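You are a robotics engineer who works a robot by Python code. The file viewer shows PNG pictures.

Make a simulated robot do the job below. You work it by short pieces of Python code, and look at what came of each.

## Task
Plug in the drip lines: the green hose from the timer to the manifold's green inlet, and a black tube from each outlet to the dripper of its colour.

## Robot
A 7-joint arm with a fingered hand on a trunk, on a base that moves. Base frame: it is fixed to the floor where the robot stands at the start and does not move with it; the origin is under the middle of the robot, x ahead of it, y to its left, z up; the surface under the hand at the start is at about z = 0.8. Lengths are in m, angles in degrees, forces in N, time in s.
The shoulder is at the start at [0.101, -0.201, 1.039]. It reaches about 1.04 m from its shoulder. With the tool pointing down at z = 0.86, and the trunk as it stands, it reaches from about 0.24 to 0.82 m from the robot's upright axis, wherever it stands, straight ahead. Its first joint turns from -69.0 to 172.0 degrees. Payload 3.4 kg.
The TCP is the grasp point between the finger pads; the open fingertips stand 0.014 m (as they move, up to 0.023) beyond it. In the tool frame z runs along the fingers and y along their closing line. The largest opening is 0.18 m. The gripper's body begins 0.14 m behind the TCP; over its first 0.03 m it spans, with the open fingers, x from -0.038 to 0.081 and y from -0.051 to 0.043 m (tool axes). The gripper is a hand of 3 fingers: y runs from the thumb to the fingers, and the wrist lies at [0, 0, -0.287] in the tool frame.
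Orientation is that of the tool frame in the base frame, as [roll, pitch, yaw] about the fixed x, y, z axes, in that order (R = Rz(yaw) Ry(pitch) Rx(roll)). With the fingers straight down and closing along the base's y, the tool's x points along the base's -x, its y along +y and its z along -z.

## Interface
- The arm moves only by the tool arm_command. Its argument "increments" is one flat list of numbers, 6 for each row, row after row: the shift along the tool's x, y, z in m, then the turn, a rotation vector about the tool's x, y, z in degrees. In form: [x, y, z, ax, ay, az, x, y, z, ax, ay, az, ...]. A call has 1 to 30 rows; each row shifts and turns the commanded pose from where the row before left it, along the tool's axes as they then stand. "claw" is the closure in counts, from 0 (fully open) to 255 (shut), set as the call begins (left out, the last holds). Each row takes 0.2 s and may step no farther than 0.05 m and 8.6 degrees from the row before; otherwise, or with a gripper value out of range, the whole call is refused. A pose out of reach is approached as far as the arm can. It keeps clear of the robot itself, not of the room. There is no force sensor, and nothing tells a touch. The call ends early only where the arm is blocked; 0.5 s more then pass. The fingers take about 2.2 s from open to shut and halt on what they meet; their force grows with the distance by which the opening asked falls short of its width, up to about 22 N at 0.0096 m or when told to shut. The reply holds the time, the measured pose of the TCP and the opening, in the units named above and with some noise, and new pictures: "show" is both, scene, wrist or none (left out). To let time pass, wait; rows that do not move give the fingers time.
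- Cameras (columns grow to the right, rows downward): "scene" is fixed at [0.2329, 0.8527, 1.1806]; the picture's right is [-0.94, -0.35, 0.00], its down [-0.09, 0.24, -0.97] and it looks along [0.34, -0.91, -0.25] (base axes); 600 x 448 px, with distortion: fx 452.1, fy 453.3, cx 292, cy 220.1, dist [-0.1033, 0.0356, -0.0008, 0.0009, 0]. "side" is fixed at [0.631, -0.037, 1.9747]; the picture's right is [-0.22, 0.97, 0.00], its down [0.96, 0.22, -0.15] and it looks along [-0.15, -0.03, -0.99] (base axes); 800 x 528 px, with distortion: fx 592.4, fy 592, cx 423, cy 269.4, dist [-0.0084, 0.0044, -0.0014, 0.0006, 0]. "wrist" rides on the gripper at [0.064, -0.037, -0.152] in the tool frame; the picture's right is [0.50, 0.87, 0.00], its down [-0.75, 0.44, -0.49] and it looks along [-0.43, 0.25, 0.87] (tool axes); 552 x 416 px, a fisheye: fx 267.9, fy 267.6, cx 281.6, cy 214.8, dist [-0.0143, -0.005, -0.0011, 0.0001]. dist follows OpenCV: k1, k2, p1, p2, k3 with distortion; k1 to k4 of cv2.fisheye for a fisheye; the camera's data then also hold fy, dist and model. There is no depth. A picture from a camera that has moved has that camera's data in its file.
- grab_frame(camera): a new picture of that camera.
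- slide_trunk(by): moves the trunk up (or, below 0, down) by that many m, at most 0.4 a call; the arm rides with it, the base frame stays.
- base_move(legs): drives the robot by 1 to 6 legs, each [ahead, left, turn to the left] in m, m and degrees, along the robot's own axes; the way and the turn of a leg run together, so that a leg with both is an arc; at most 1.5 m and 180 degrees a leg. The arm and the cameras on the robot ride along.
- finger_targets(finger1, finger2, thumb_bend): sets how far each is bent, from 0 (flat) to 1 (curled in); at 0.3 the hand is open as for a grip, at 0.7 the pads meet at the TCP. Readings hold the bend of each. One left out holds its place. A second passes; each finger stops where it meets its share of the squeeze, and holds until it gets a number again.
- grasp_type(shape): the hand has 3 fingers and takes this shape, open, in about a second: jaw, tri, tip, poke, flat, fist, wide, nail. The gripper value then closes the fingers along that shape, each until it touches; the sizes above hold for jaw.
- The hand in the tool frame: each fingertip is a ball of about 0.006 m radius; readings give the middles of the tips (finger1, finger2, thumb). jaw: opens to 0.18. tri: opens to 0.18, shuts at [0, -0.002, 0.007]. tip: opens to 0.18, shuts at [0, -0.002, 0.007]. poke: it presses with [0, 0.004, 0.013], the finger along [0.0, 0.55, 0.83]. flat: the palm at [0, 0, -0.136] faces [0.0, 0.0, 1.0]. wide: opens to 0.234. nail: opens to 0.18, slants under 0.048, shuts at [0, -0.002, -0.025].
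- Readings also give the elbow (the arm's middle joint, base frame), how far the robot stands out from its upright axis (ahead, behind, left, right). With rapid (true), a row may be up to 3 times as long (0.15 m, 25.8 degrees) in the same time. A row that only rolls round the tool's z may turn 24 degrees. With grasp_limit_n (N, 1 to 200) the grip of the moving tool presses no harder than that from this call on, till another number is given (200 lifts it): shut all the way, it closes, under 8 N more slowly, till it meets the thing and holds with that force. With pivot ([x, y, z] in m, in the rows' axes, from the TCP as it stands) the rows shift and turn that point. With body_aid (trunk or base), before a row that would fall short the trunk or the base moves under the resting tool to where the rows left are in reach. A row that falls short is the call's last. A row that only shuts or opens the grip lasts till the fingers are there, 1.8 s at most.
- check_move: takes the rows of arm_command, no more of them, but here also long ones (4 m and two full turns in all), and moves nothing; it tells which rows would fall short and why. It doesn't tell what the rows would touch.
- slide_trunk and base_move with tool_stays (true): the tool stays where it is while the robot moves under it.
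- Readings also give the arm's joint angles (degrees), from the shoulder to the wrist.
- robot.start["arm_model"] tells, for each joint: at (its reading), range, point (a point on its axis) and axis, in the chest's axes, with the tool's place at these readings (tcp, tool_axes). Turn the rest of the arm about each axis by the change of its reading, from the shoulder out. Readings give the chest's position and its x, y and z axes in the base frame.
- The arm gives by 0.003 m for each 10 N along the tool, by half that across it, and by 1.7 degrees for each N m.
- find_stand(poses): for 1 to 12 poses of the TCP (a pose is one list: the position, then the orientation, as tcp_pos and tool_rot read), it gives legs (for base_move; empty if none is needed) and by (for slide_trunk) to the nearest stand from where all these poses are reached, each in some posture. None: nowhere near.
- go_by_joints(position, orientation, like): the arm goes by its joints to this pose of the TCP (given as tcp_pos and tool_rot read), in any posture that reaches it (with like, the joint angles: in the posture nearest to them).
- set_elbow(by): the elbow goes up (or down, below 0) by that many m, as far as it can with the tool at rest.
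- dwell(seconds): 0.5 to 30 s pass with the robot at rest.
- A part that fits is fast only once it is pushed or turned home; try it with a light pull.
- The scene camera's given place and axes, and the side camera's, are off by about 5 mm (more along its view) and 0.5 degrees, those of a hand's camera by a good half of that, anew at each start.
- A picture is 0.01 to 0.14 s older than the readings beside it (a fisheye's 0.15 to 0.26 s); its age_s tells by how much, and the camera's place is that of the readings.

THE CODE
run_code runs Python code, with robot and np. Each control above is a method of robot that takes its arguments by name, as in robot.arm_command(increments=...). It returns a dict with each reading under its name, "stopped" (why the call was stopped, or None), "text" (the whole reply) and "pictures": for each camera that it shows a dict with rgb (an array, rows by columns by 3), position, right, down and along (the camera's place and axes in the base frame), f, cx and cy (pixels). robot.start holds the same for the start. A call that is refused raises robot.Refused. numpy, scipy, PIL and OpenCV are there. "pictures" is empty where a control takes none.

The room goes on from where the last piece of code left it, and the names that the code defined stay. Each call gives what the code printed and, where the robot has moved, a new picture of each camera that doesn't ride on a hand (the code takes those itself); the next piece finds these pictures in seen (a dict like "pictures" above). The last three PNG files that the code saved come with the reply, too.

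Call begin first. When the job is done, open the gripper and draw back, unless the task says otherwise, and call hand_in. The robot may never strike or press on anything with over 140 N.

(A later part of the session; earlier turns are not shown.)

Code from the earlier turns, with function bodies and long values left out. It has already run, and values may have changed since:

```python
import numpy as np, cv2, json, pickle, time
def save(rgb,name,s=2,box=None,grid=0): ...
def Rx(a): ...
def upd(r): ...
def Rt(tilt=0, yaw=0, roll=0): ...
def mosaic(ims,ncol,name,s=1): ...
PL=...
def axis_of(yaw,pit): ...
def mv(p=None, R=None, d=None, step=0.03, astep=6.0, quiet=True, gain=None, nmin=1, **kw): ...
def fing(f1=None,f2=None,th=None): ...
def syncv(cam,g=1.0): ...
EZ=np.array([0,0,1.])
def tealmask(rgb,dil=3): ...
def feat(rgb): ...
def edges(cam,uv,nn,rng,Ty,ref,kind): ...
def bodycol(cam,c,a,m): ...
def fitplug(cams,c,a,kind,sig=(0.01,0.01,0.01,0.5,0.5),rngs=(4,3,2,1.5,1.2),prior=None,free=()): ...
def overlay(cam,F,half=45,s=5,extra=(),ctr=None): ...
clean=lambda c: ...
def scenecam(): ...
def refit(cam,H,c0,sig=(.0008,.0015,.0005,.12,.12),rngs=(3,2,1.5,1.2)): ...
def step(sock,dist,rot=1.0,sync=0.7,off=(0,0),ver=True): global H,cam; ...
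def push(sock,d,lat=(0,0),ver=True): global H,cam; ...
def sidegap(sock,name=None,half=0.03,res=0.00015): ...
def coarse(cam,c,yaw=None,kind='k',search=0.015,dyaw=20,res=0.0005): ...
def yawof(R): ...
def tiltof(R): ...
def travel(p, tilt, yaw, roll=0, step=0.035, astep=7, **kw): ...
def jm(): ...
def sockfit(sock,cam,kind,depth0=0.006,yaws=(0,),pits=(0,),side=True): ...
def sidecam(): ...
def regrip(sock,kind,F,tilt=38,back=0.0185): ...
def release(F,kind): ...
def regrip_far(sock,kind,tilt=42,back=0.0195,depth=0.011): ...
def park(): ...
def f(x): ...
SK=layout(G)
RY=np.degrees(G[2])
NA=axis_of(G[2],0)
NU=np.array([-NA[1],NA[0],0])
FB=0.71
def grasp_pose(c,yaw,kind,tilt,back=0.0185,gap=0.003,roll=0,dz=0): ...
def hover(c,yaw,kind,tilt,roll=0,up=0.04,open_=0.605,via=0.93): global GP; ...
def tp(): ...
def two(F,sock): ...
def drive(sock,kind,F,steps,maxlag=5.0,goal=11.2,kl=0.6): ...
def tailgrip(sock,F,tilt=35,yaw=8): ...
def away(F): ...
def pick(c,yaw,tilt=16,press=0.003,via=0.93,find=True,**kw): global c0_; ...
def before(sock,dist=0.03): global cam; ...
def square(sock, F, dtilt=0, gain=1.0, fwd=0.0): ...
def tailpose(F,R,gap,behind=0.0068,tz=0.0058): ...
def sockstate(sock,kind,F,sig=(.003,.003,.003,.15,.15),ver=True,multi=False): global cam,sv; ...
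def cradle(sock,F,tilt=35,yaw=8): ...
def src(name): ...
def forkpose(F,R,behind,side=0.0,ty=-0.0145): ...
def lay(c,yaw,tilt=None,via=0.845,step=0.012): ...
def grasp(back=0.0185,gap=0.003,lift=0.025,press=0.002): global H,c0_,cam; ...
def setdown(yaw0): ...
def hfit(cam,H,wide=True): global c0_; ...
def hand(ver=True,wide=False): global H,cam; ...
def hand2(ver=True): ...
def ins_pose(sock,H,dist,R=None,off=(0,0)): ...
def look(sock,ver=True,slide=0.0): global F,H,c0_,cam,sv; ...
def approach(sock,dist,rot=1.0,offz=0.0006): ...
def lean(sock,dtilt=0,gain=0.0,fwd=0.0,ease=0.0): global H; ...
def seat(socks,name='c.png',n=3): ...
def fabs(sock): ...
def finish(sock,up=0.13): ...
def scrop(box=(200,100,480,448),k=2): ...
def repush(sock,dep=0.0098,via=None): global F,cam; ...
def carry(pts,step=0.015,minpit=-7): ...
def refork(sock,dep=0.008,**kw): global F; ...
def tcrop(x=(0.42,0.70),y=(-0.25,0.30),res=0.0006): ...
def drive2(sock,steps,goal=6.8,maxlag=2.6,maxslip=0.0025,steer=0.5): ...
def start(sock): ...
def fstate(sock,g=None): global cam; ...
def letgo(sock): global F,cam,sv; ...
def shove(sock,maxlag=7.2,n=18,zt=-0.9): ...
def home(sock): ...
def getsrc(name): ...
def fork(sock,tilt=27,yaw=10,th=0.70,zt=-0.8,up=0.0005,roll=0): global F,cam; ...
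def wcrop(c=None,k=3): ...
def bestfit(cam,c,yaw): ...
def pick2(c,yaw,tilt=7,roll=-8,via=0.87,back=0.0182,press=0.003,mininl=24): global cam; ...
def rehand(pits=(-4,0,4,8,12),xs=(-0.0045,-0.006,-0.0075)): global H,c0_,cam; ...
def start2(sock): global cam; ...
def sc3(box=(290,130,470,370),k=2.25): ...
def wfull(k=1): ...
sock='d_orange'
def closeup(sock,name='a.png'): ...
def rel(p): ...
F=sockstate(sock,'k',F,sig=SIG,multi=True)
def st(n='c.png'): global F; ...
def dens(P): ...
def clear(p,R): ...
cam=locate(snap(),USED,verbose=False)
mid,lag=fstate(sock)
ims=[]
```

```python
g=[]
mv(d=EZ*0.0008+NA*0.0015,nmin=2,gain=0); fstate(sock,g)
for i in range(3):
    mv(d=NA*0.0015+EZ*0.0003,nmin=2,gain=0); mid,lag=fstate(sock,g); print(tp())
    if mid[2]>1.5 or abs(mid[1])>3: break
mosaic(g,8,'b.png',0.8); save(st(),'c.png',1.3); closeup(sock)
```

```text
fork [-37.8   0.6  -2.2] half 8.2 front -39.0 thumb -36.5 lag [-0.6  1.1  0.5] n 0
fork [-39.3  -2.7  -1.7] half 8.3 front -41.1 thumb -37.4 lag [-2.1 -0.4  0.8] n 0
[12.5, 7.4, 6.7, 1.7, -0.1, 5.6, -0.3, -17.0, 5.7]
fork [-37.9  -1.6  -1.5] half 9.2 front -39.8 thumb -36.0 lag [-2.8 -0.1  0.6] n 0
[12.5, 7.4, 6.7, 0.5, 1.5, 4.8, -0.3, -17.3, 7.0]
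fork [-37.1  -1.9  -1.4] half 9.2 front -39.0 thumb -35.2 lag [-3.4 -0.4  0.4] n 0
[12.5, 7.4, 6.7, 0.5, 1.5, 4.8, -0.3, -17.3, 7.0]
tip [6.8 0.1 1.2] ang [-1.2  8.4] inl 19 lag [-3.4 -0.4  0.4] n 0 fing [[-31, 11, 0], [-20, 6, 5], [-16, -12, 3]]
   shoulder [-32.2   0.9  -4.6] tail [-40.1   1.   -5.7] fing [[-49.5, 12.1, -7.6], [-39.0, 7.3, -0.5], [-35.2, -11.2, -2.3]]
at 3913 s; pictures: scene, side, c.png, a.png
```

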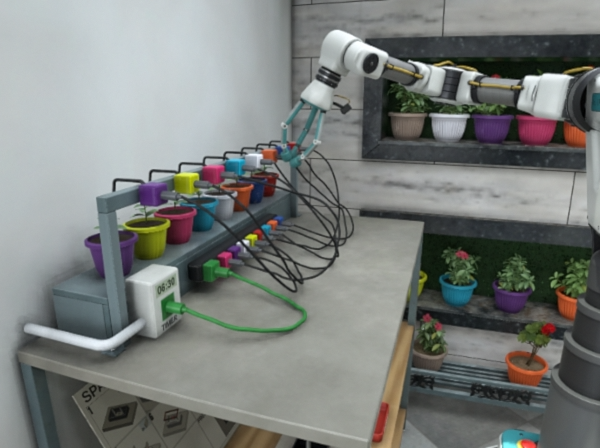

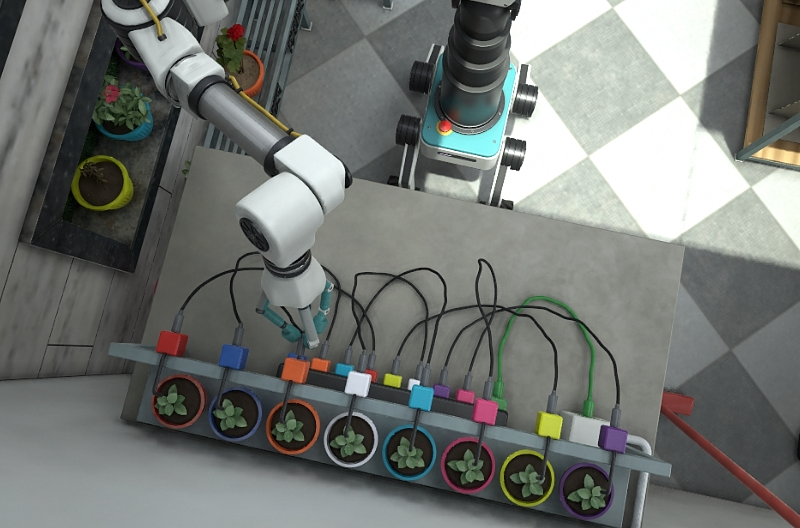

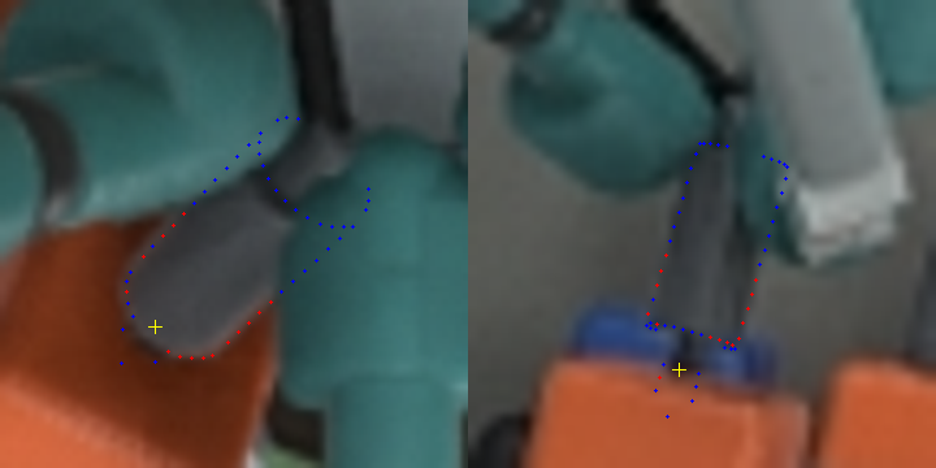

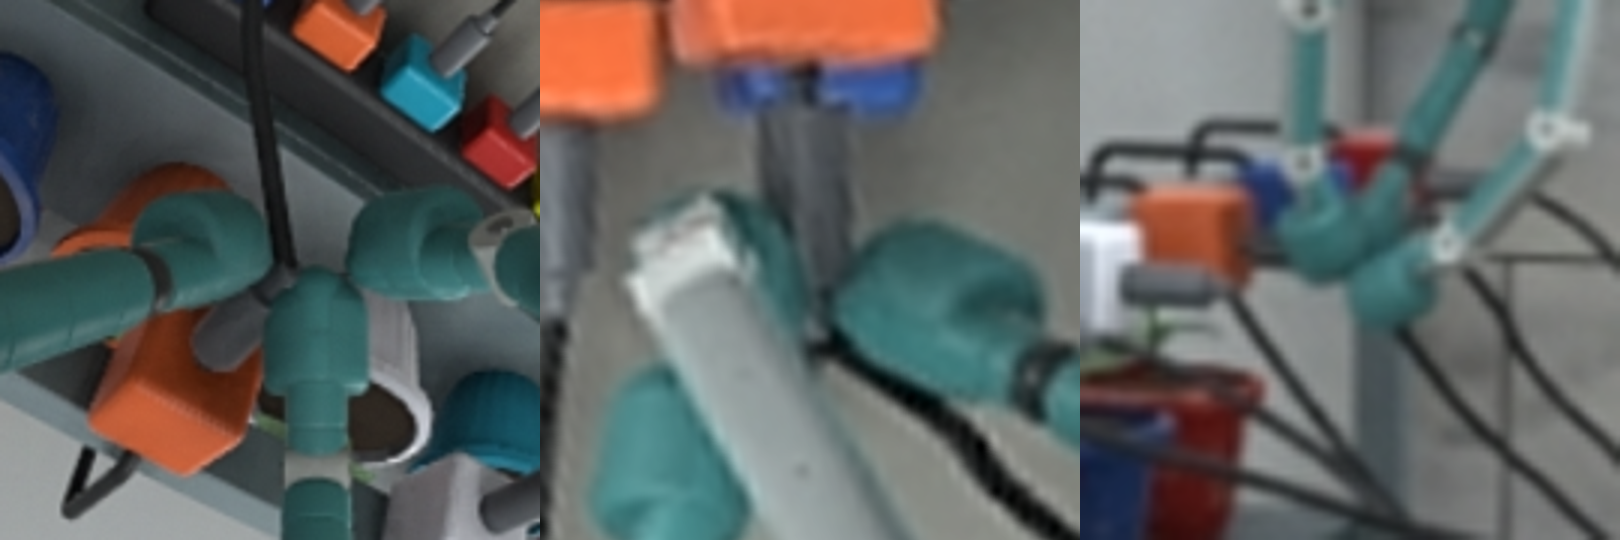

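```python
ims=[]
mv(d=-NA*0.0042+NU*0.0006,step=0.0015,nmin=3,gain=0); mid,lag=fstate(sock); print(tp()); ims.append(st())
mv(d=EZ*(-5.0-mid[2]+lag[2])/1000,step=0.0015,nmin=3,gain=0); fstate(sock); print(tp()); ims.append(st())
mosaic(ims,2,'c.png',1.2); closeup(sock)
```

```text
fork [-37.7  -1.3  -1. ] half 8.7 front -39.2 thumb -36.2 lag [-0.3  0.1  0.9] n 0
[12.5, 7.4, 6.7, -0.1, 0.3, 5.3, -0.3, -17.3, 7.0]
tip [6.8 1.  0.9] ang [0.2 4.2] inl 20 lag [-0.4  0.2  0.9] n 0 fing [[-32, 13, -4], [-20, 7, 2], [-17, -11, 1]]
   shoulder [-32.5   0.8  -2. ] tail [-40.5   0.8  -2.6] fing [[-50.6, 13.3, -7.1], [-39.2, 7.4, -0.2], [-36.3, -10.0, -1.7]]
fork [-38.5  -1.1  -3.4] half 8.7 front -39.9 thumb -37.1 lag [-1.1  0.2  1.4] n 0
[12.5, 7.4, 6.7, -0.4, 0.4, 4.8, -0.1, -17.2, 7.2]
tip [6.9 0.8 0.1] ang [0.3 6.5] inl 23 lag [-1.1  0.3  1.4] n 0 fing [[-33, 13, -3], [-21, 7, 3], [-19, -10, 0]]
   shoulder [-32.3   0.6  -4.4] tail [-40.2   0.6  -5.3] fing [[-51.3, 13.3, -9.7], [-39.9, 7.6, -2.2], [-37.2, -9.8, -4.6]]
at 3919 s; pictures: scene, side, c.png, a.png
```

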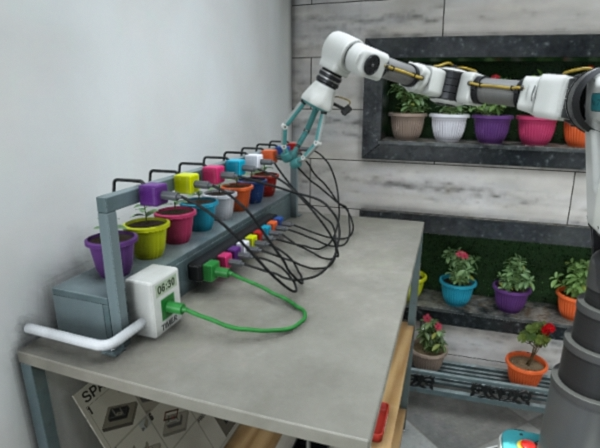

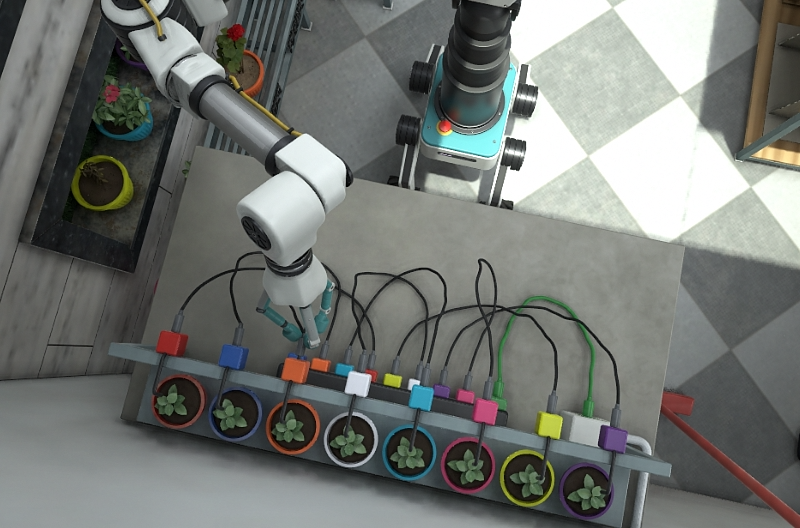

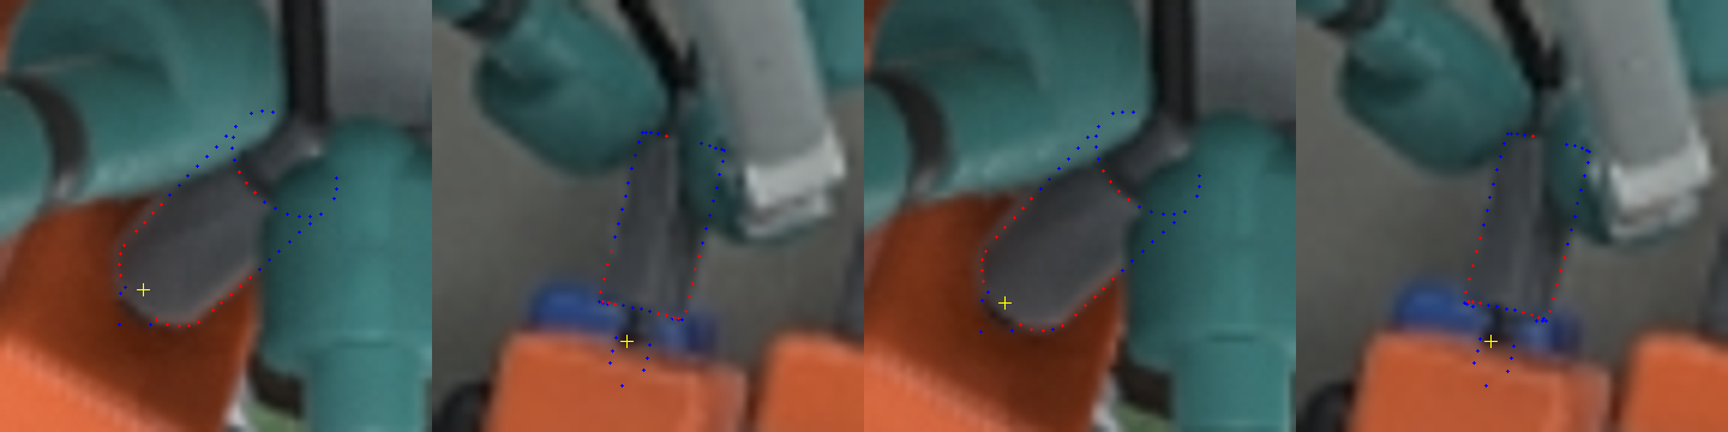

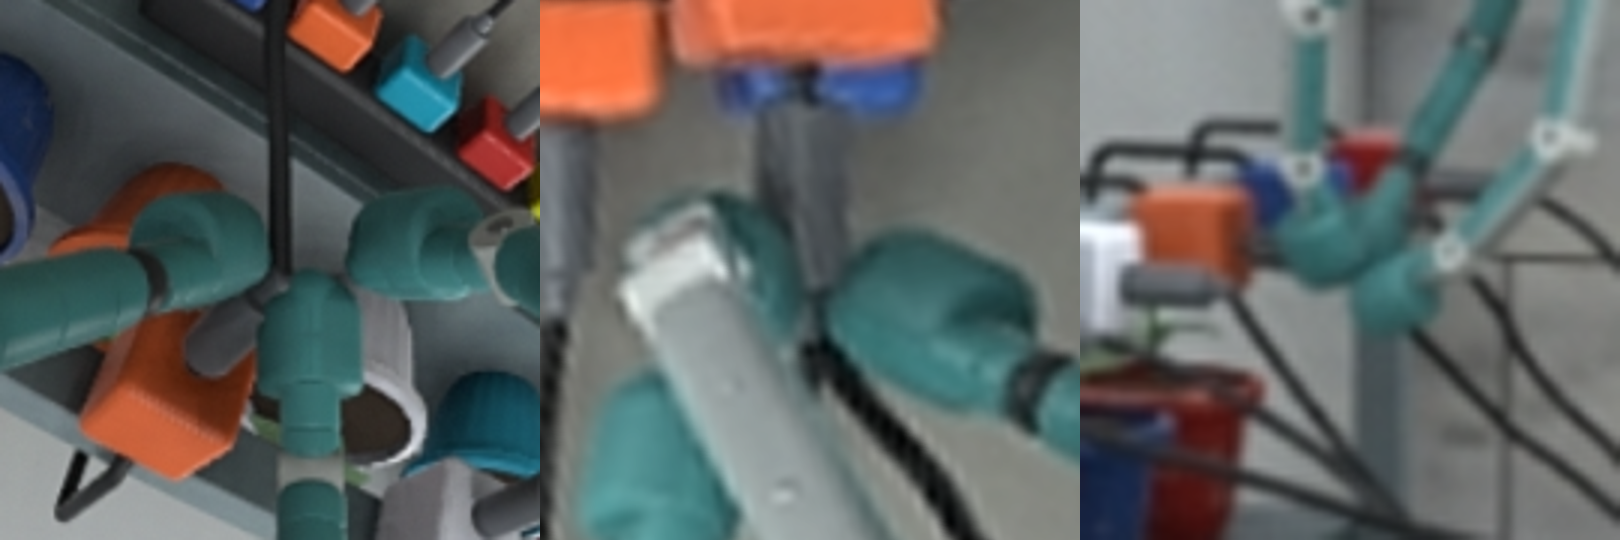

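```python
ims=[]
mv(d=EZ*0.002+NA*0.0003,nmin=2,gain=0)
fing(th=0.62); mv(d=NU*0.005,step=0.002,nmin=3,gain=0); fing(0.66,FB); ims.append(st()); print(tp())
R=Rx(-7)@Rt(30,RY+10)
f2=np.array([-0.0022,0.0026,0.006])
sh=F['c']-F['a']*PL['k']['L']/2
tgt=sh-F['a']*0.0072+NU*0.015
mv(tgt-R@f2,R,step=0.002,astep=2,gain=0); ims.append(st()); syncv(cam); ims.append(st())
mosaic(ims,2,'c.png'); closeup(sock); print(tp())
```

```text
tip [7.2 1.  1.2] ang [-1.8  5.1] inl 24 lag [0.9 0.6 0.1] n 0 fing [[-32, 16, -5], [-16, 12, 2], [-16, -14, -1]]
   shoulder [-32.1   2.2  -2.3] tail [-40.    2.4  -3. ] fing [[-49.1, 18.6, -9.0], [-34.5, 14.6, -0.3], [-34.4, -12.0, -3.4]]
[12.5, 7.4, 6.7, -3.9, 1.8, 5.2, 0.1, -24.7, 6.5]
tip [5.8 0.6 1. ] ang [-3.7  3.7] inl 25 lag [0.2 0.5 1. ] n 0 fing [[-34, 15, -7], [-19, 14, 2], [-15, -11, 1]]
   shoulder [-33.4   3.1  -1.6] tail [-41.4   3.6  -2.1] fing [[-52.1, 19.4, -10.1], [-37.9, 17.4, -0.4], [-35.7, -7.8, -1.1]]
tip [ 5.4  0.1 -1.5] ang [-2.  -4.2] inl 23 lag [ 0.1  0.  -0.1] n 0 fing [[-32, 17, -13], [-18, 16, -2], [-15, -9, -3]]
   shoulder [-33.9   1.5   1.4] tail [-41.9   1.8   1.9] fing [[-52.1, 19.5, -10.2], [-37.8, 17.5, -0.5], [-35.6, -7.8, -1.2]]
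[12.5, 7.4, 6.7, -3.9, 1.8, 5.2, -0.4, -24.4, 7.9]
at 3939 s; pictures: scene, side, c.png, a.png
```

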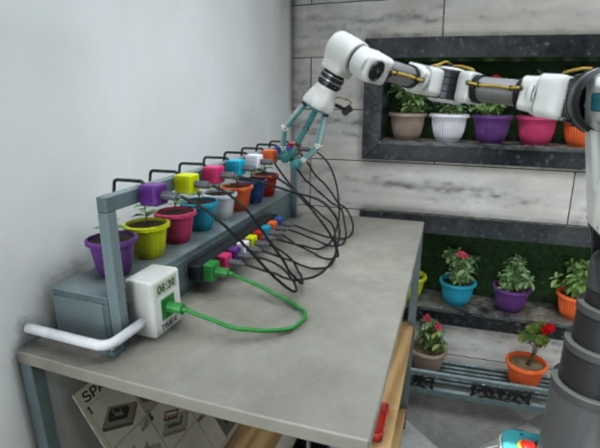

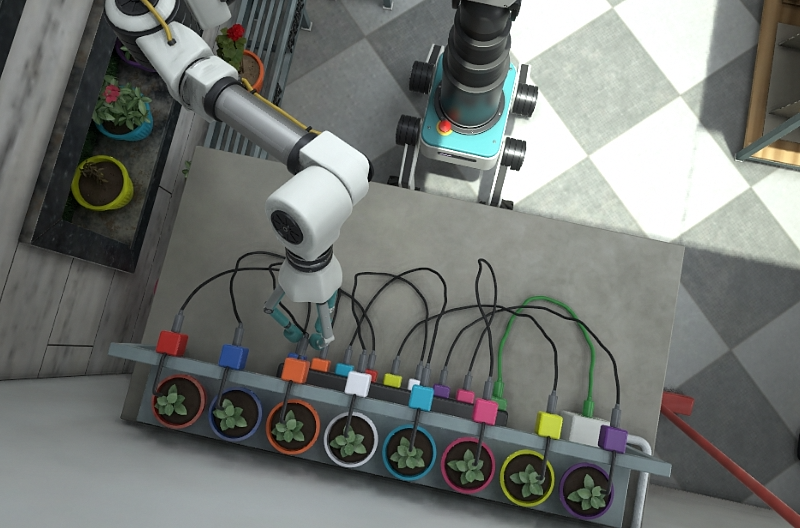

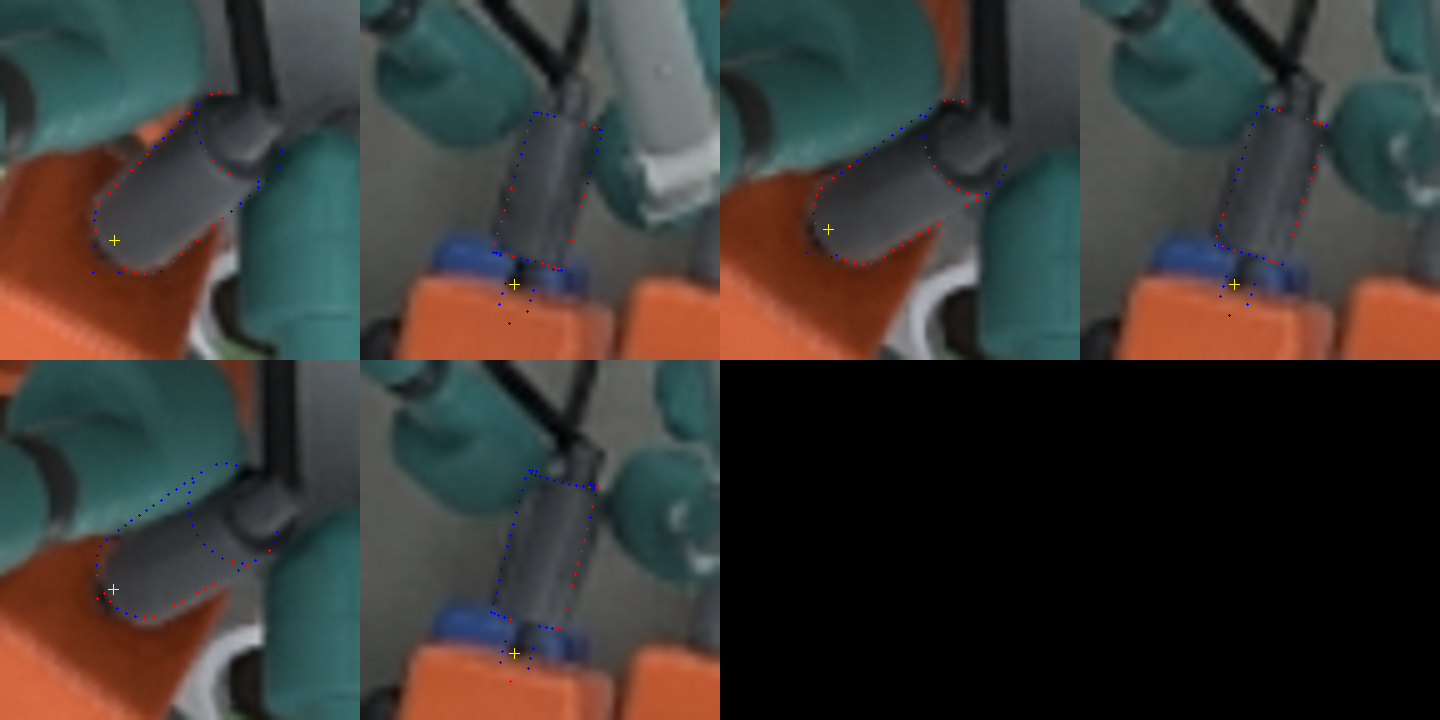

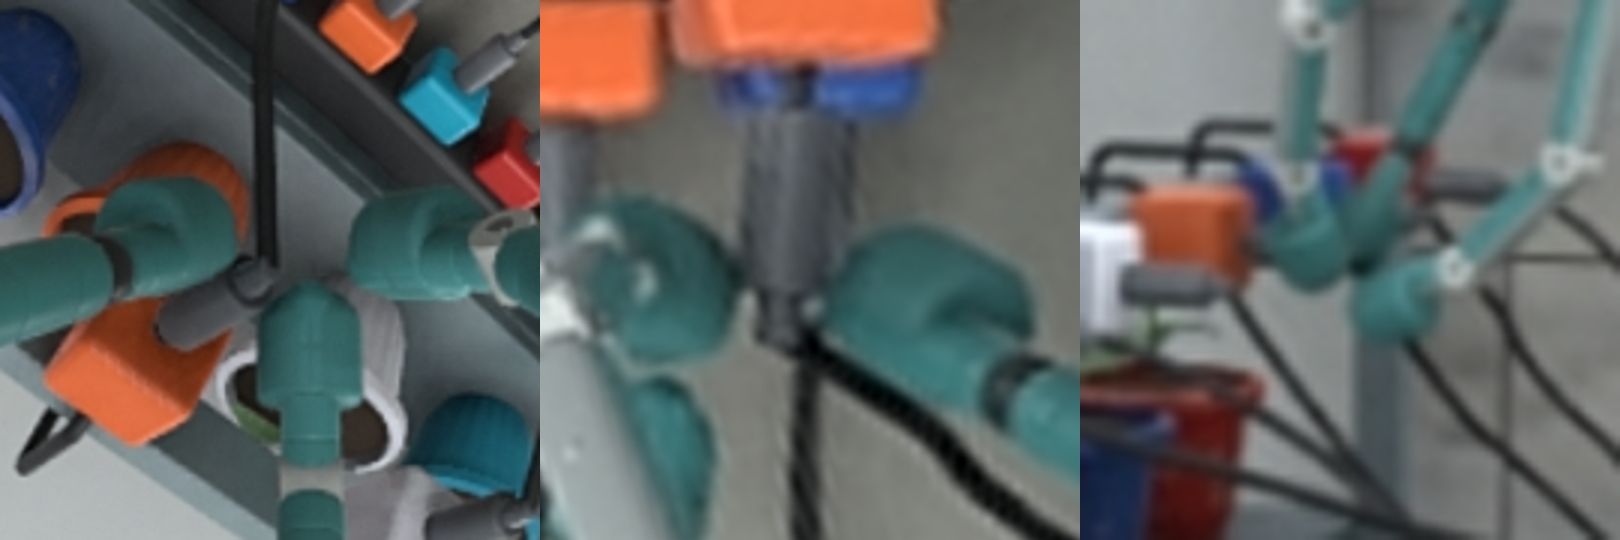

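```python
ims=[]
mv(d=-NU*0.0045+NA*0.0003,step=0.0015,nmin=3,gain=0)
F=dict(kind='k',c=SK[sock]+NA*(0.006-0.0257)-EZ*0.001,a=axis_of(np.radians(RY),np.radians(4)))
ims.append(st()); ims.append(st())
mosaic(ims,2,'c.png',1.2); closeup(sock); print(tp())
```

```text
tip [ 5.8  0.7 -0. ] ang [-2.2  5.3] inl 28 lag [-0.8 -0.4 -0.5] n 0 fing [[-34, 12, -5], [-19, 10, 3], [-15, -16, 2]]
   shoulder [-33.4   2.1  -3.6] tail [-41.4   2.4  -4.4] fing [[-52.7, 14.6, -10.6], [-38.4, 12.6, -0.8], [-35.5, -13.8, -1.7]]
tip [5.9 0.6 0.1] ang [-2.2  5.5] inl 27 lag [-0.8 -0.4 -0.5] n 0 fing [[-34, 12, -5], [-19, 10, 3], [-15, -16, 2]]
   shoulder [-33.3   2.1  -3.7] tail [-41.3   2.4  -4.4] fing [[-52.7, 14.6, -10.6], [-38.4, 12.6, -0.8], [-35.5, -13.8, -1.7]]
[12.5, 7.4, 6.7, -3.9, 1.8, 5.2, -0.4, -24.4, 7.9]
at 3943 s; pictures: scene, side, c.png, a.png
```

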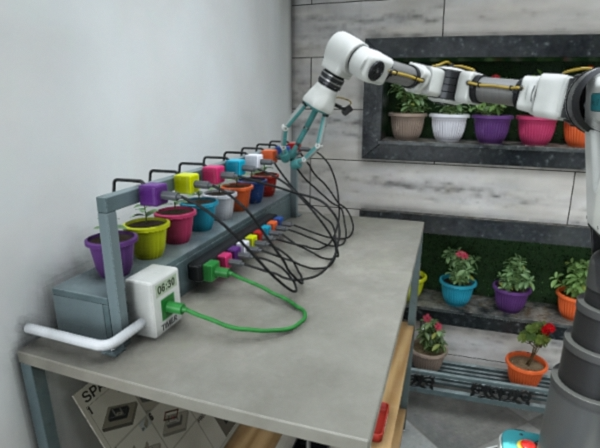

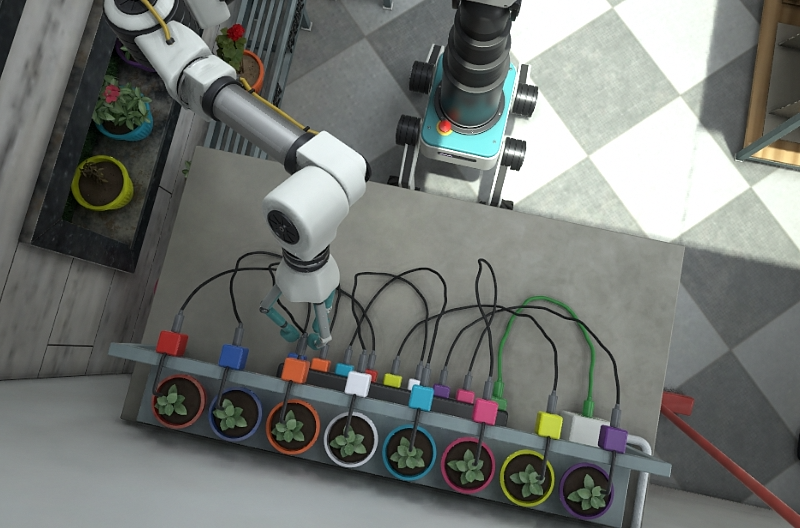

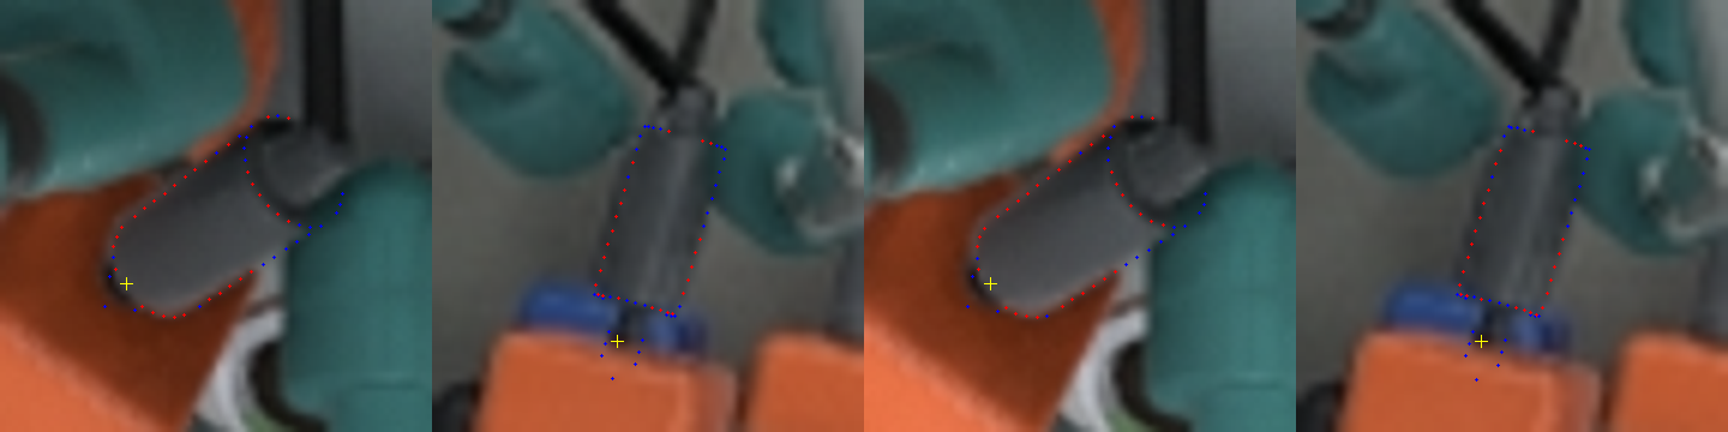

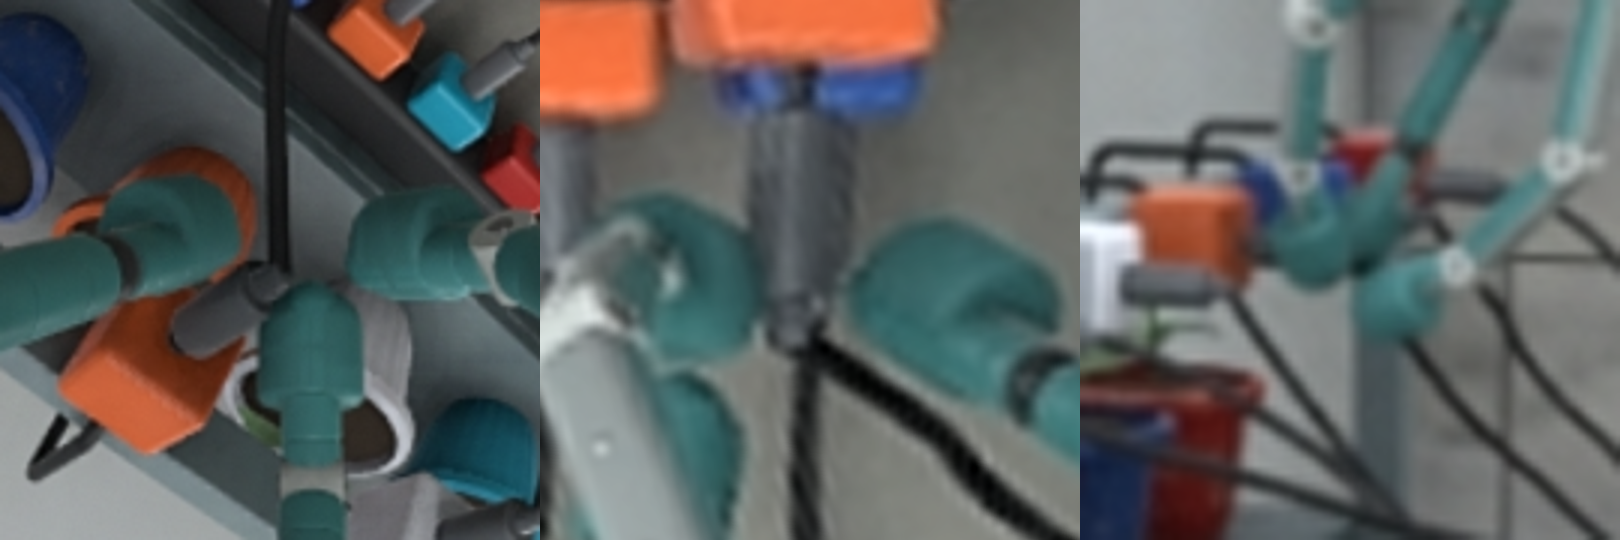

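```python
ims=[]
mv(d=-NA*0.0015-EZ*0.0031,step=0.0015,nmin=3,gain=0); mv(d=-NU*0.0008,nmin=2,gain=0); ims.append(st())
fing(th=0.645); ims.append(st()); print(tp())
fing(th=0.665); ims.append(st()); print(tp())
mosaic(ims,2,'c.png'); closeup(sock)
```

```text
tip [ 5.4  1.9 -0.6] ang [ 3.4 -5.4] inl 25 lag [0.1 0.  0.2] n 0 fing [[-31, 16, -18], [-18, 13, -7], [-16, -14, -8]]
   shoulder [-33.8  -0.5   3.1] tail [-41.7  -0.9   3.9] fing [[-53.2, 14.2, -13.1], [-39.0, 12.2, -3.3], [-36.1, -14.2, -4.2]]
tip [ 5.1 -1.1 -0.6] ang [-3.9  1.1] inl 23 lag [0.1 0.2 0.2] n 0 fing [[-34, 11, -11], [-19, 10, -2], [-17, -12, -3]]
   shoulder [-34.2   1.6  -1.3] tail [-42.2   2.2  -1.5] fing [[-53.2, 14.3, -13.0], [-39.0, 12.3, -3.3], [-37.8, -10.3, -4.2]]
[12.5, 7.4, 6.7, -3.9, 1.8, 5.2, 0.3, -20.4, 7.0]
tip [ 5.1 -1.6  1.1] ang [-7.2  2.2] inl 19 lag [ 0.1 -0.   0.2] n 0 fing [[-35, 8, -12], [-21, 8, -4], [-18, -10, -4]]
   shoulder [-34.    3.4  -0.4] tail [-41.9   4.4  -0.7] fing [[-53.2, 14.1, -13.1], [-39.7, 12.2, -4.9], [-39.2, -6.2, -4.2]]
[12.5, 7.4, 6.7, -2.5, 2.2, 6.2, 0.6, -16.0, 6.2]
at 3950 s; pictures: scene, side, c.png, a.png
```

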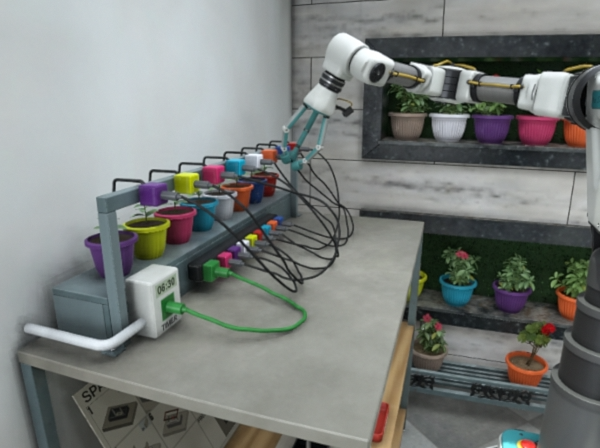

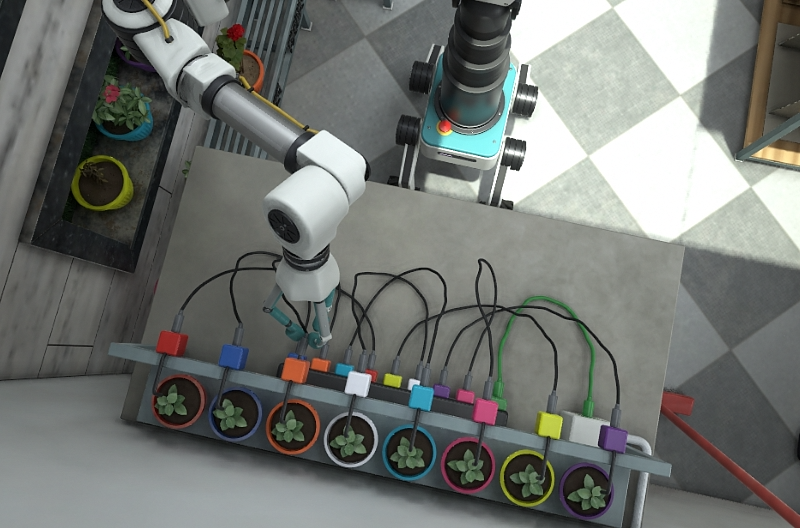

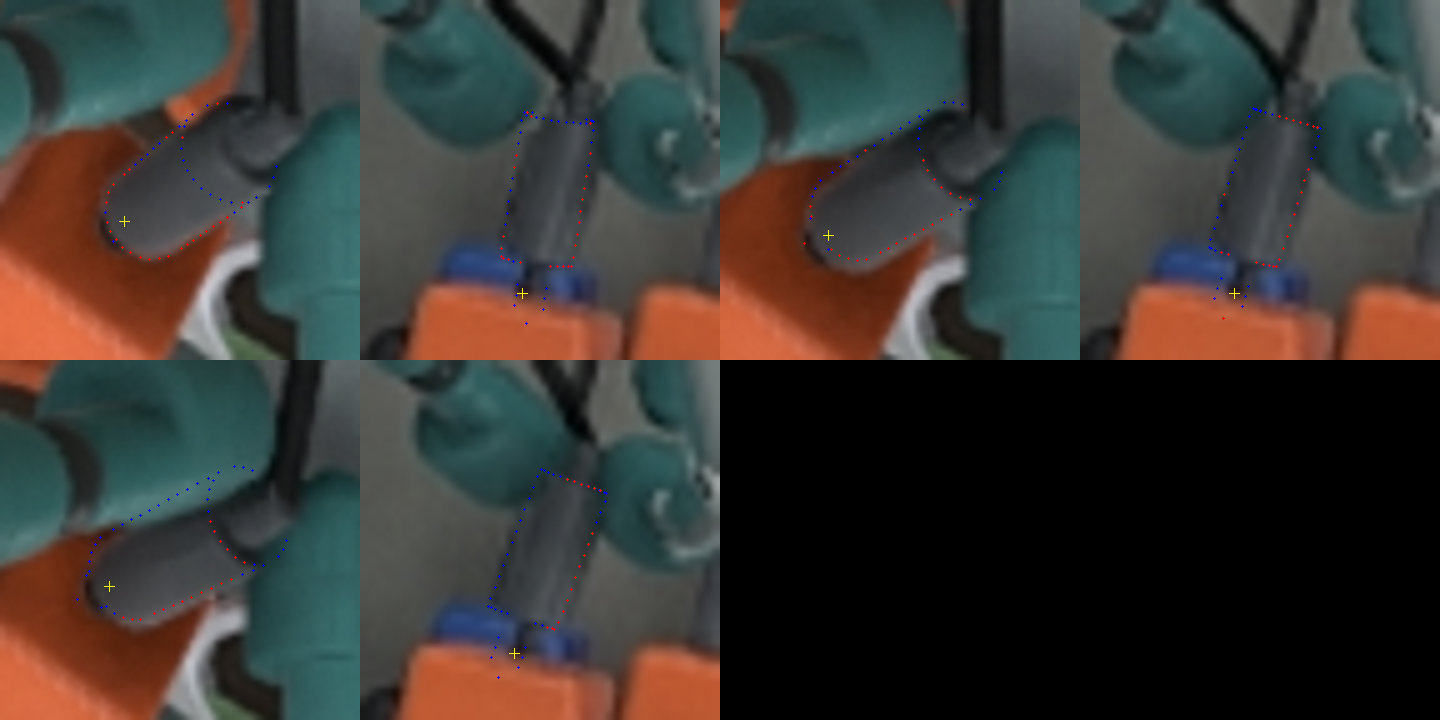

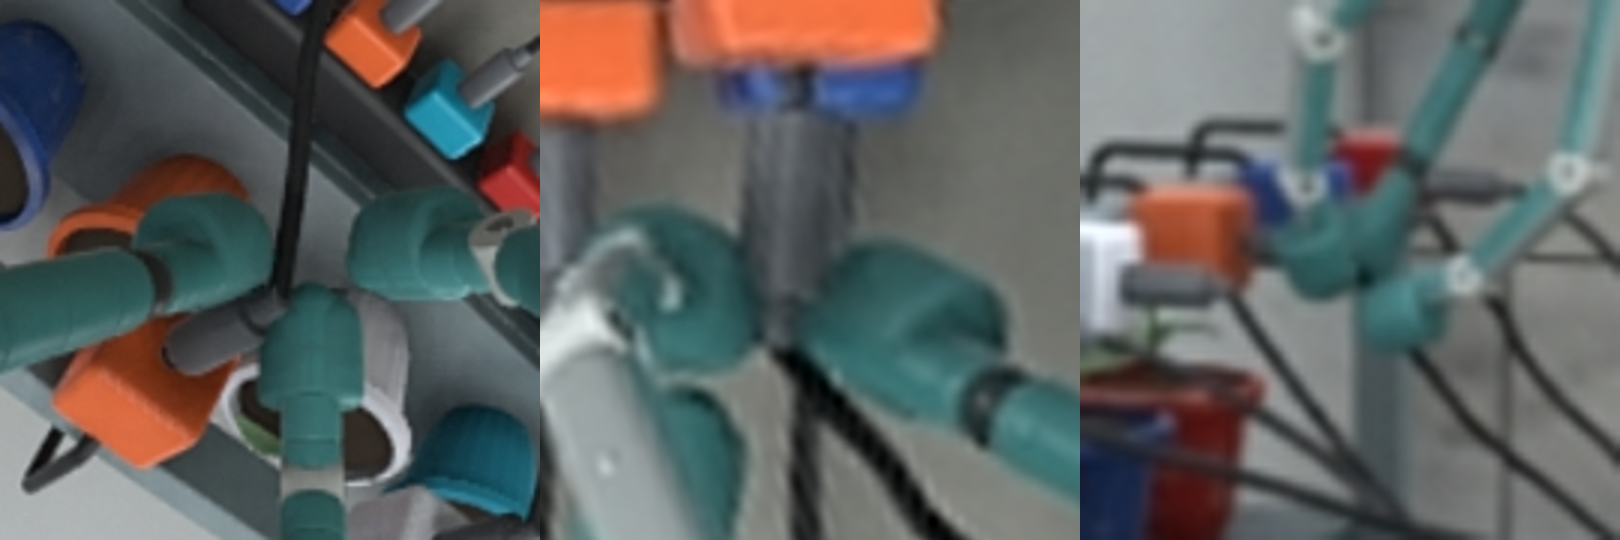

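```python
ims=[]
mv(d=-NU*0.003+NA*0.0008+EZ*0.0005,step=0.0012,nmin=3,gain=0); ims.append(st()); print(tp())
mv(d=NA*0.0015+EZ*0.0003,nmin=3,gain=0); ims.append(st()); print(tp())
mv(d=NA*0.0012,nmin=3,gain=0); ims.append(st()); print(tp())
mosaic(ims,2,'c.png'); closeup(sock)
```

```text
tip [5.9 0.9 0.6] ang [-1.8  2.9] inl 21 lag [-0.5  0.1 -0.2] n 0 fing [[-34, 8, -11], [-21, 8, -2], [-18, -8, -4]]
   shoulder [-33.4   2.2  -1.4] tail [-41.4   2.4  -1.8] fing [[-53.1, 11.2, -12.9], [-40.4, 10.0, -3.7], [-38.0, -5.6, -5.8]]
[12.5, 7.4, 6.7, -2.5, 2.9, 4.9, -0.3, -12.5, 8.2]
tip [ 5.5 -0.9  0.7] ang [-6.7  0.1] inl 16 lag [-0.8  0.4 -0.6] n 0 fing [[-33, 6, -14], [-18, 7, -4], [-17, -9, -5]]
   shoulder [-33.7   3.7   0.6] tail [-41.6   4.6   0.6] fing [[-51.8, 11.6, -13.1], [-37.0, 11.5, -3.9], [-38.3, -5.1, -4.3]]
[12.5, 7.4, 6.7, -4.5, 3.7, 5.9, 0.3, -12.3, 6.0]
tip [ 5.   1.4 -1.5] ang [ 1.9 -5.4] inl 25 lag [-0.7 -0.5  0.2] n 0 fing [[-28, 11, -16], [-17, 12, -11], [-14, -9, -7]]
   shoulder [-34.2   0.1   2.1] tail [-42.2  -0.2   2.9] fing [[-50.6, 10.7, -12.2], [-38.5, 12.0, -8.3], [-35.0, -8.4, -4.8]]
[12.5, 7.4, 6.7, 0.0, 6.1, 9.1, -0.3, -14.9, 8.2]
at 3963 s; pictures: scene, side, c.png, a.png
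```

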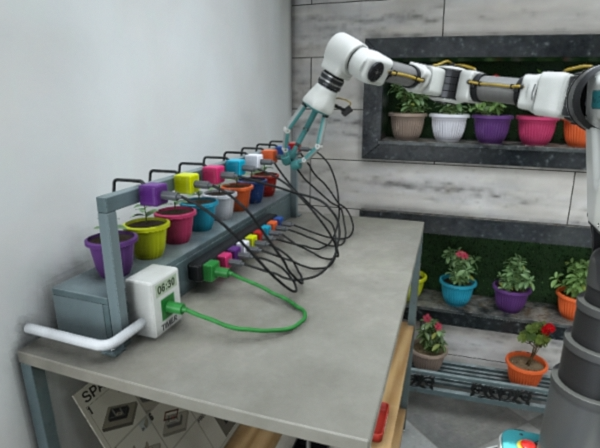

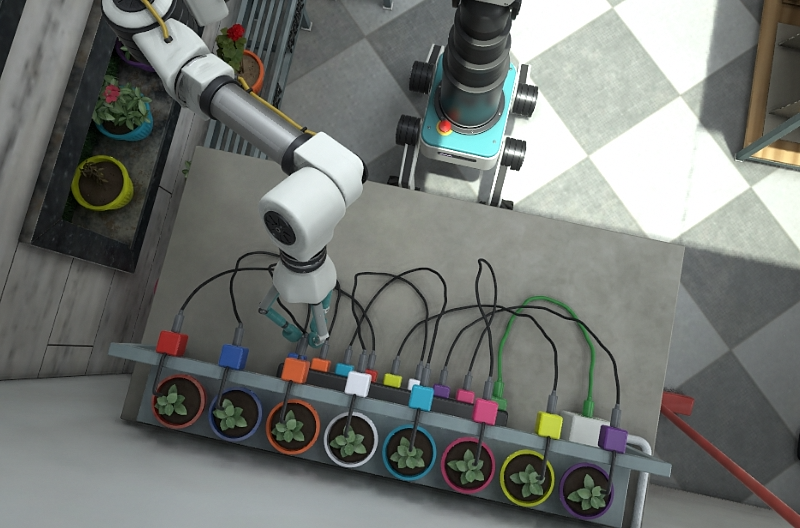

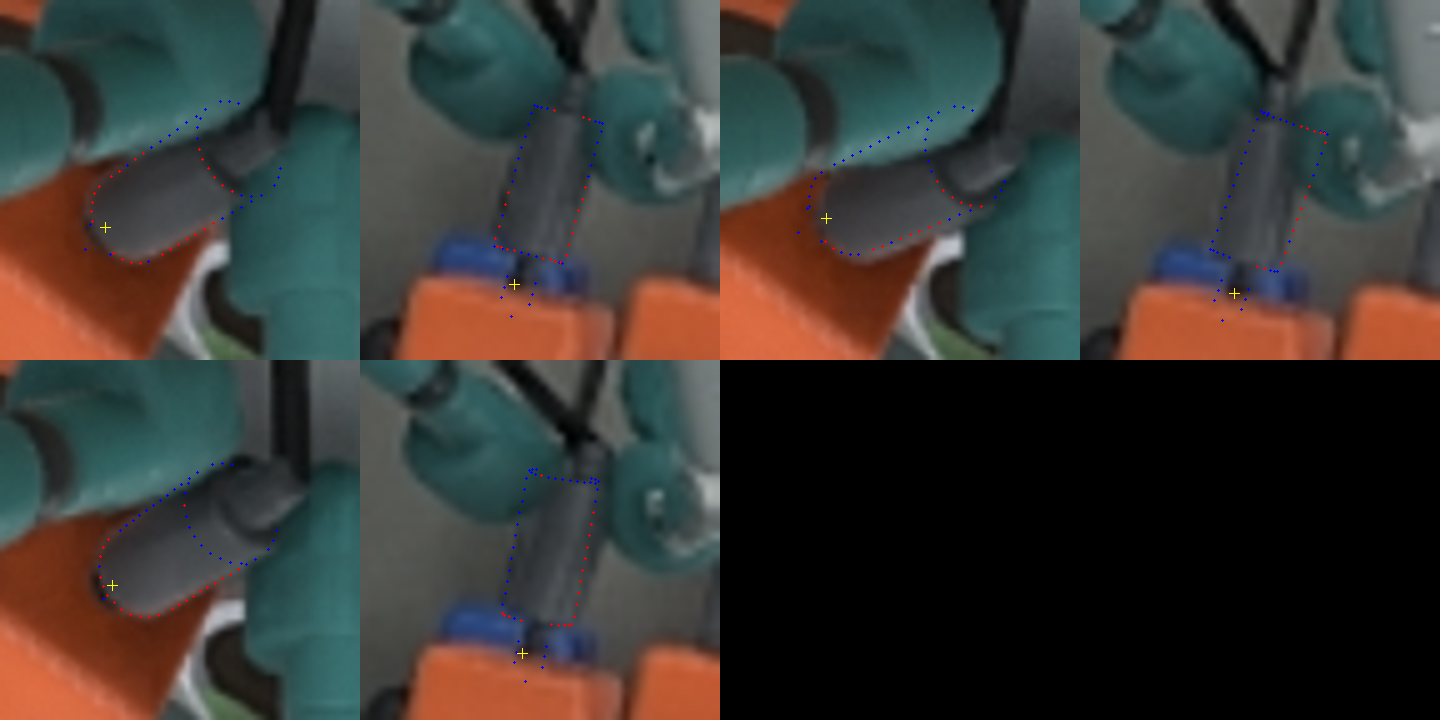

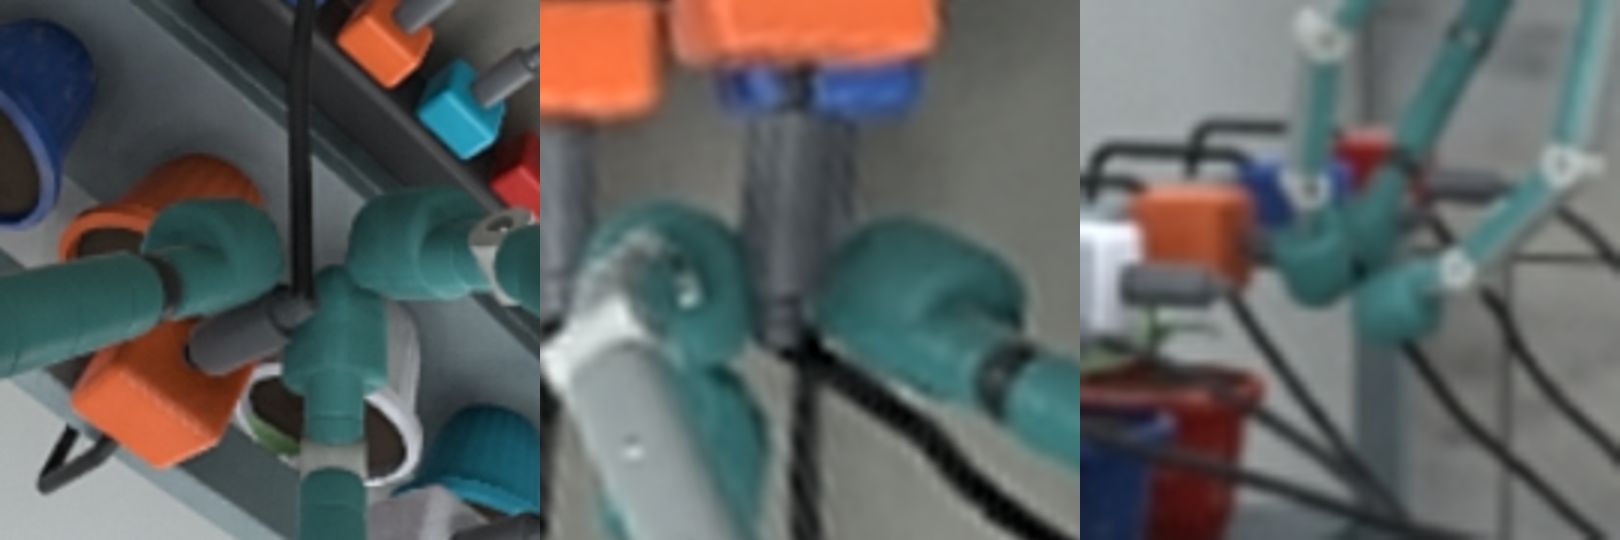

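```python
ims=[]
fing(th=0.62); mv(d=NU*0.0015,nmin=2,gain=0); fing(0.66,FB); robot.dwell(seconds=0.5)
def st0(dep=0.0055,pit=5,yw=0):
    global F
    a=axis_of(np.radians(RY+yw),np.radians(pit)); F=dict(kind='k',c=SK[sock]+a*(dep-0.0257),a=a); return st()
ims.append(st0()); ims.append(st0(yw=-3)); 
mosaic(ims,2,'c.png',1.2); closeup(sock); print(tp())
```

```text
tip [ 5.3  1.4 -0.3] ang [4.4 3.8] inl 28 lag [ 0.3  0.5 -1. ] n 0 fing [[-29, 17, -10], [-16, 13, -1], [-14, -13, -1]]
   shoulder [-33.9  -1.6  -2.9] tail [-41.9  -2.2  -3.4] fing [[-50.1, 13.8, -14.1], [-37.1, 10.8, -4.3], [-33.4, -14.6, -4.1]]
tip [ 5.2  0.9 -0.6] ang [2.8 3. ] inl 28 lag [ 0.2  0.5 -1. ] n 0 fing [[-30, 16, -11], [-16, 12, -1], [-14, -14, -1]]
   shoulder [-34.1  -1.   -2.7] tail [-42.1  -1.4  -3.2] fing [[-50.1, 13.8, -14.1], [-37.2, 10.8, -4.3], [-33.4, -14.6, -4.1]]
[13.1, 8.3, 7.0, -2.0, 1.9, 4.8, 0.1, -23.6, 7.0]
at 3968 s; pictures: scene, side, c.png, a.png
```

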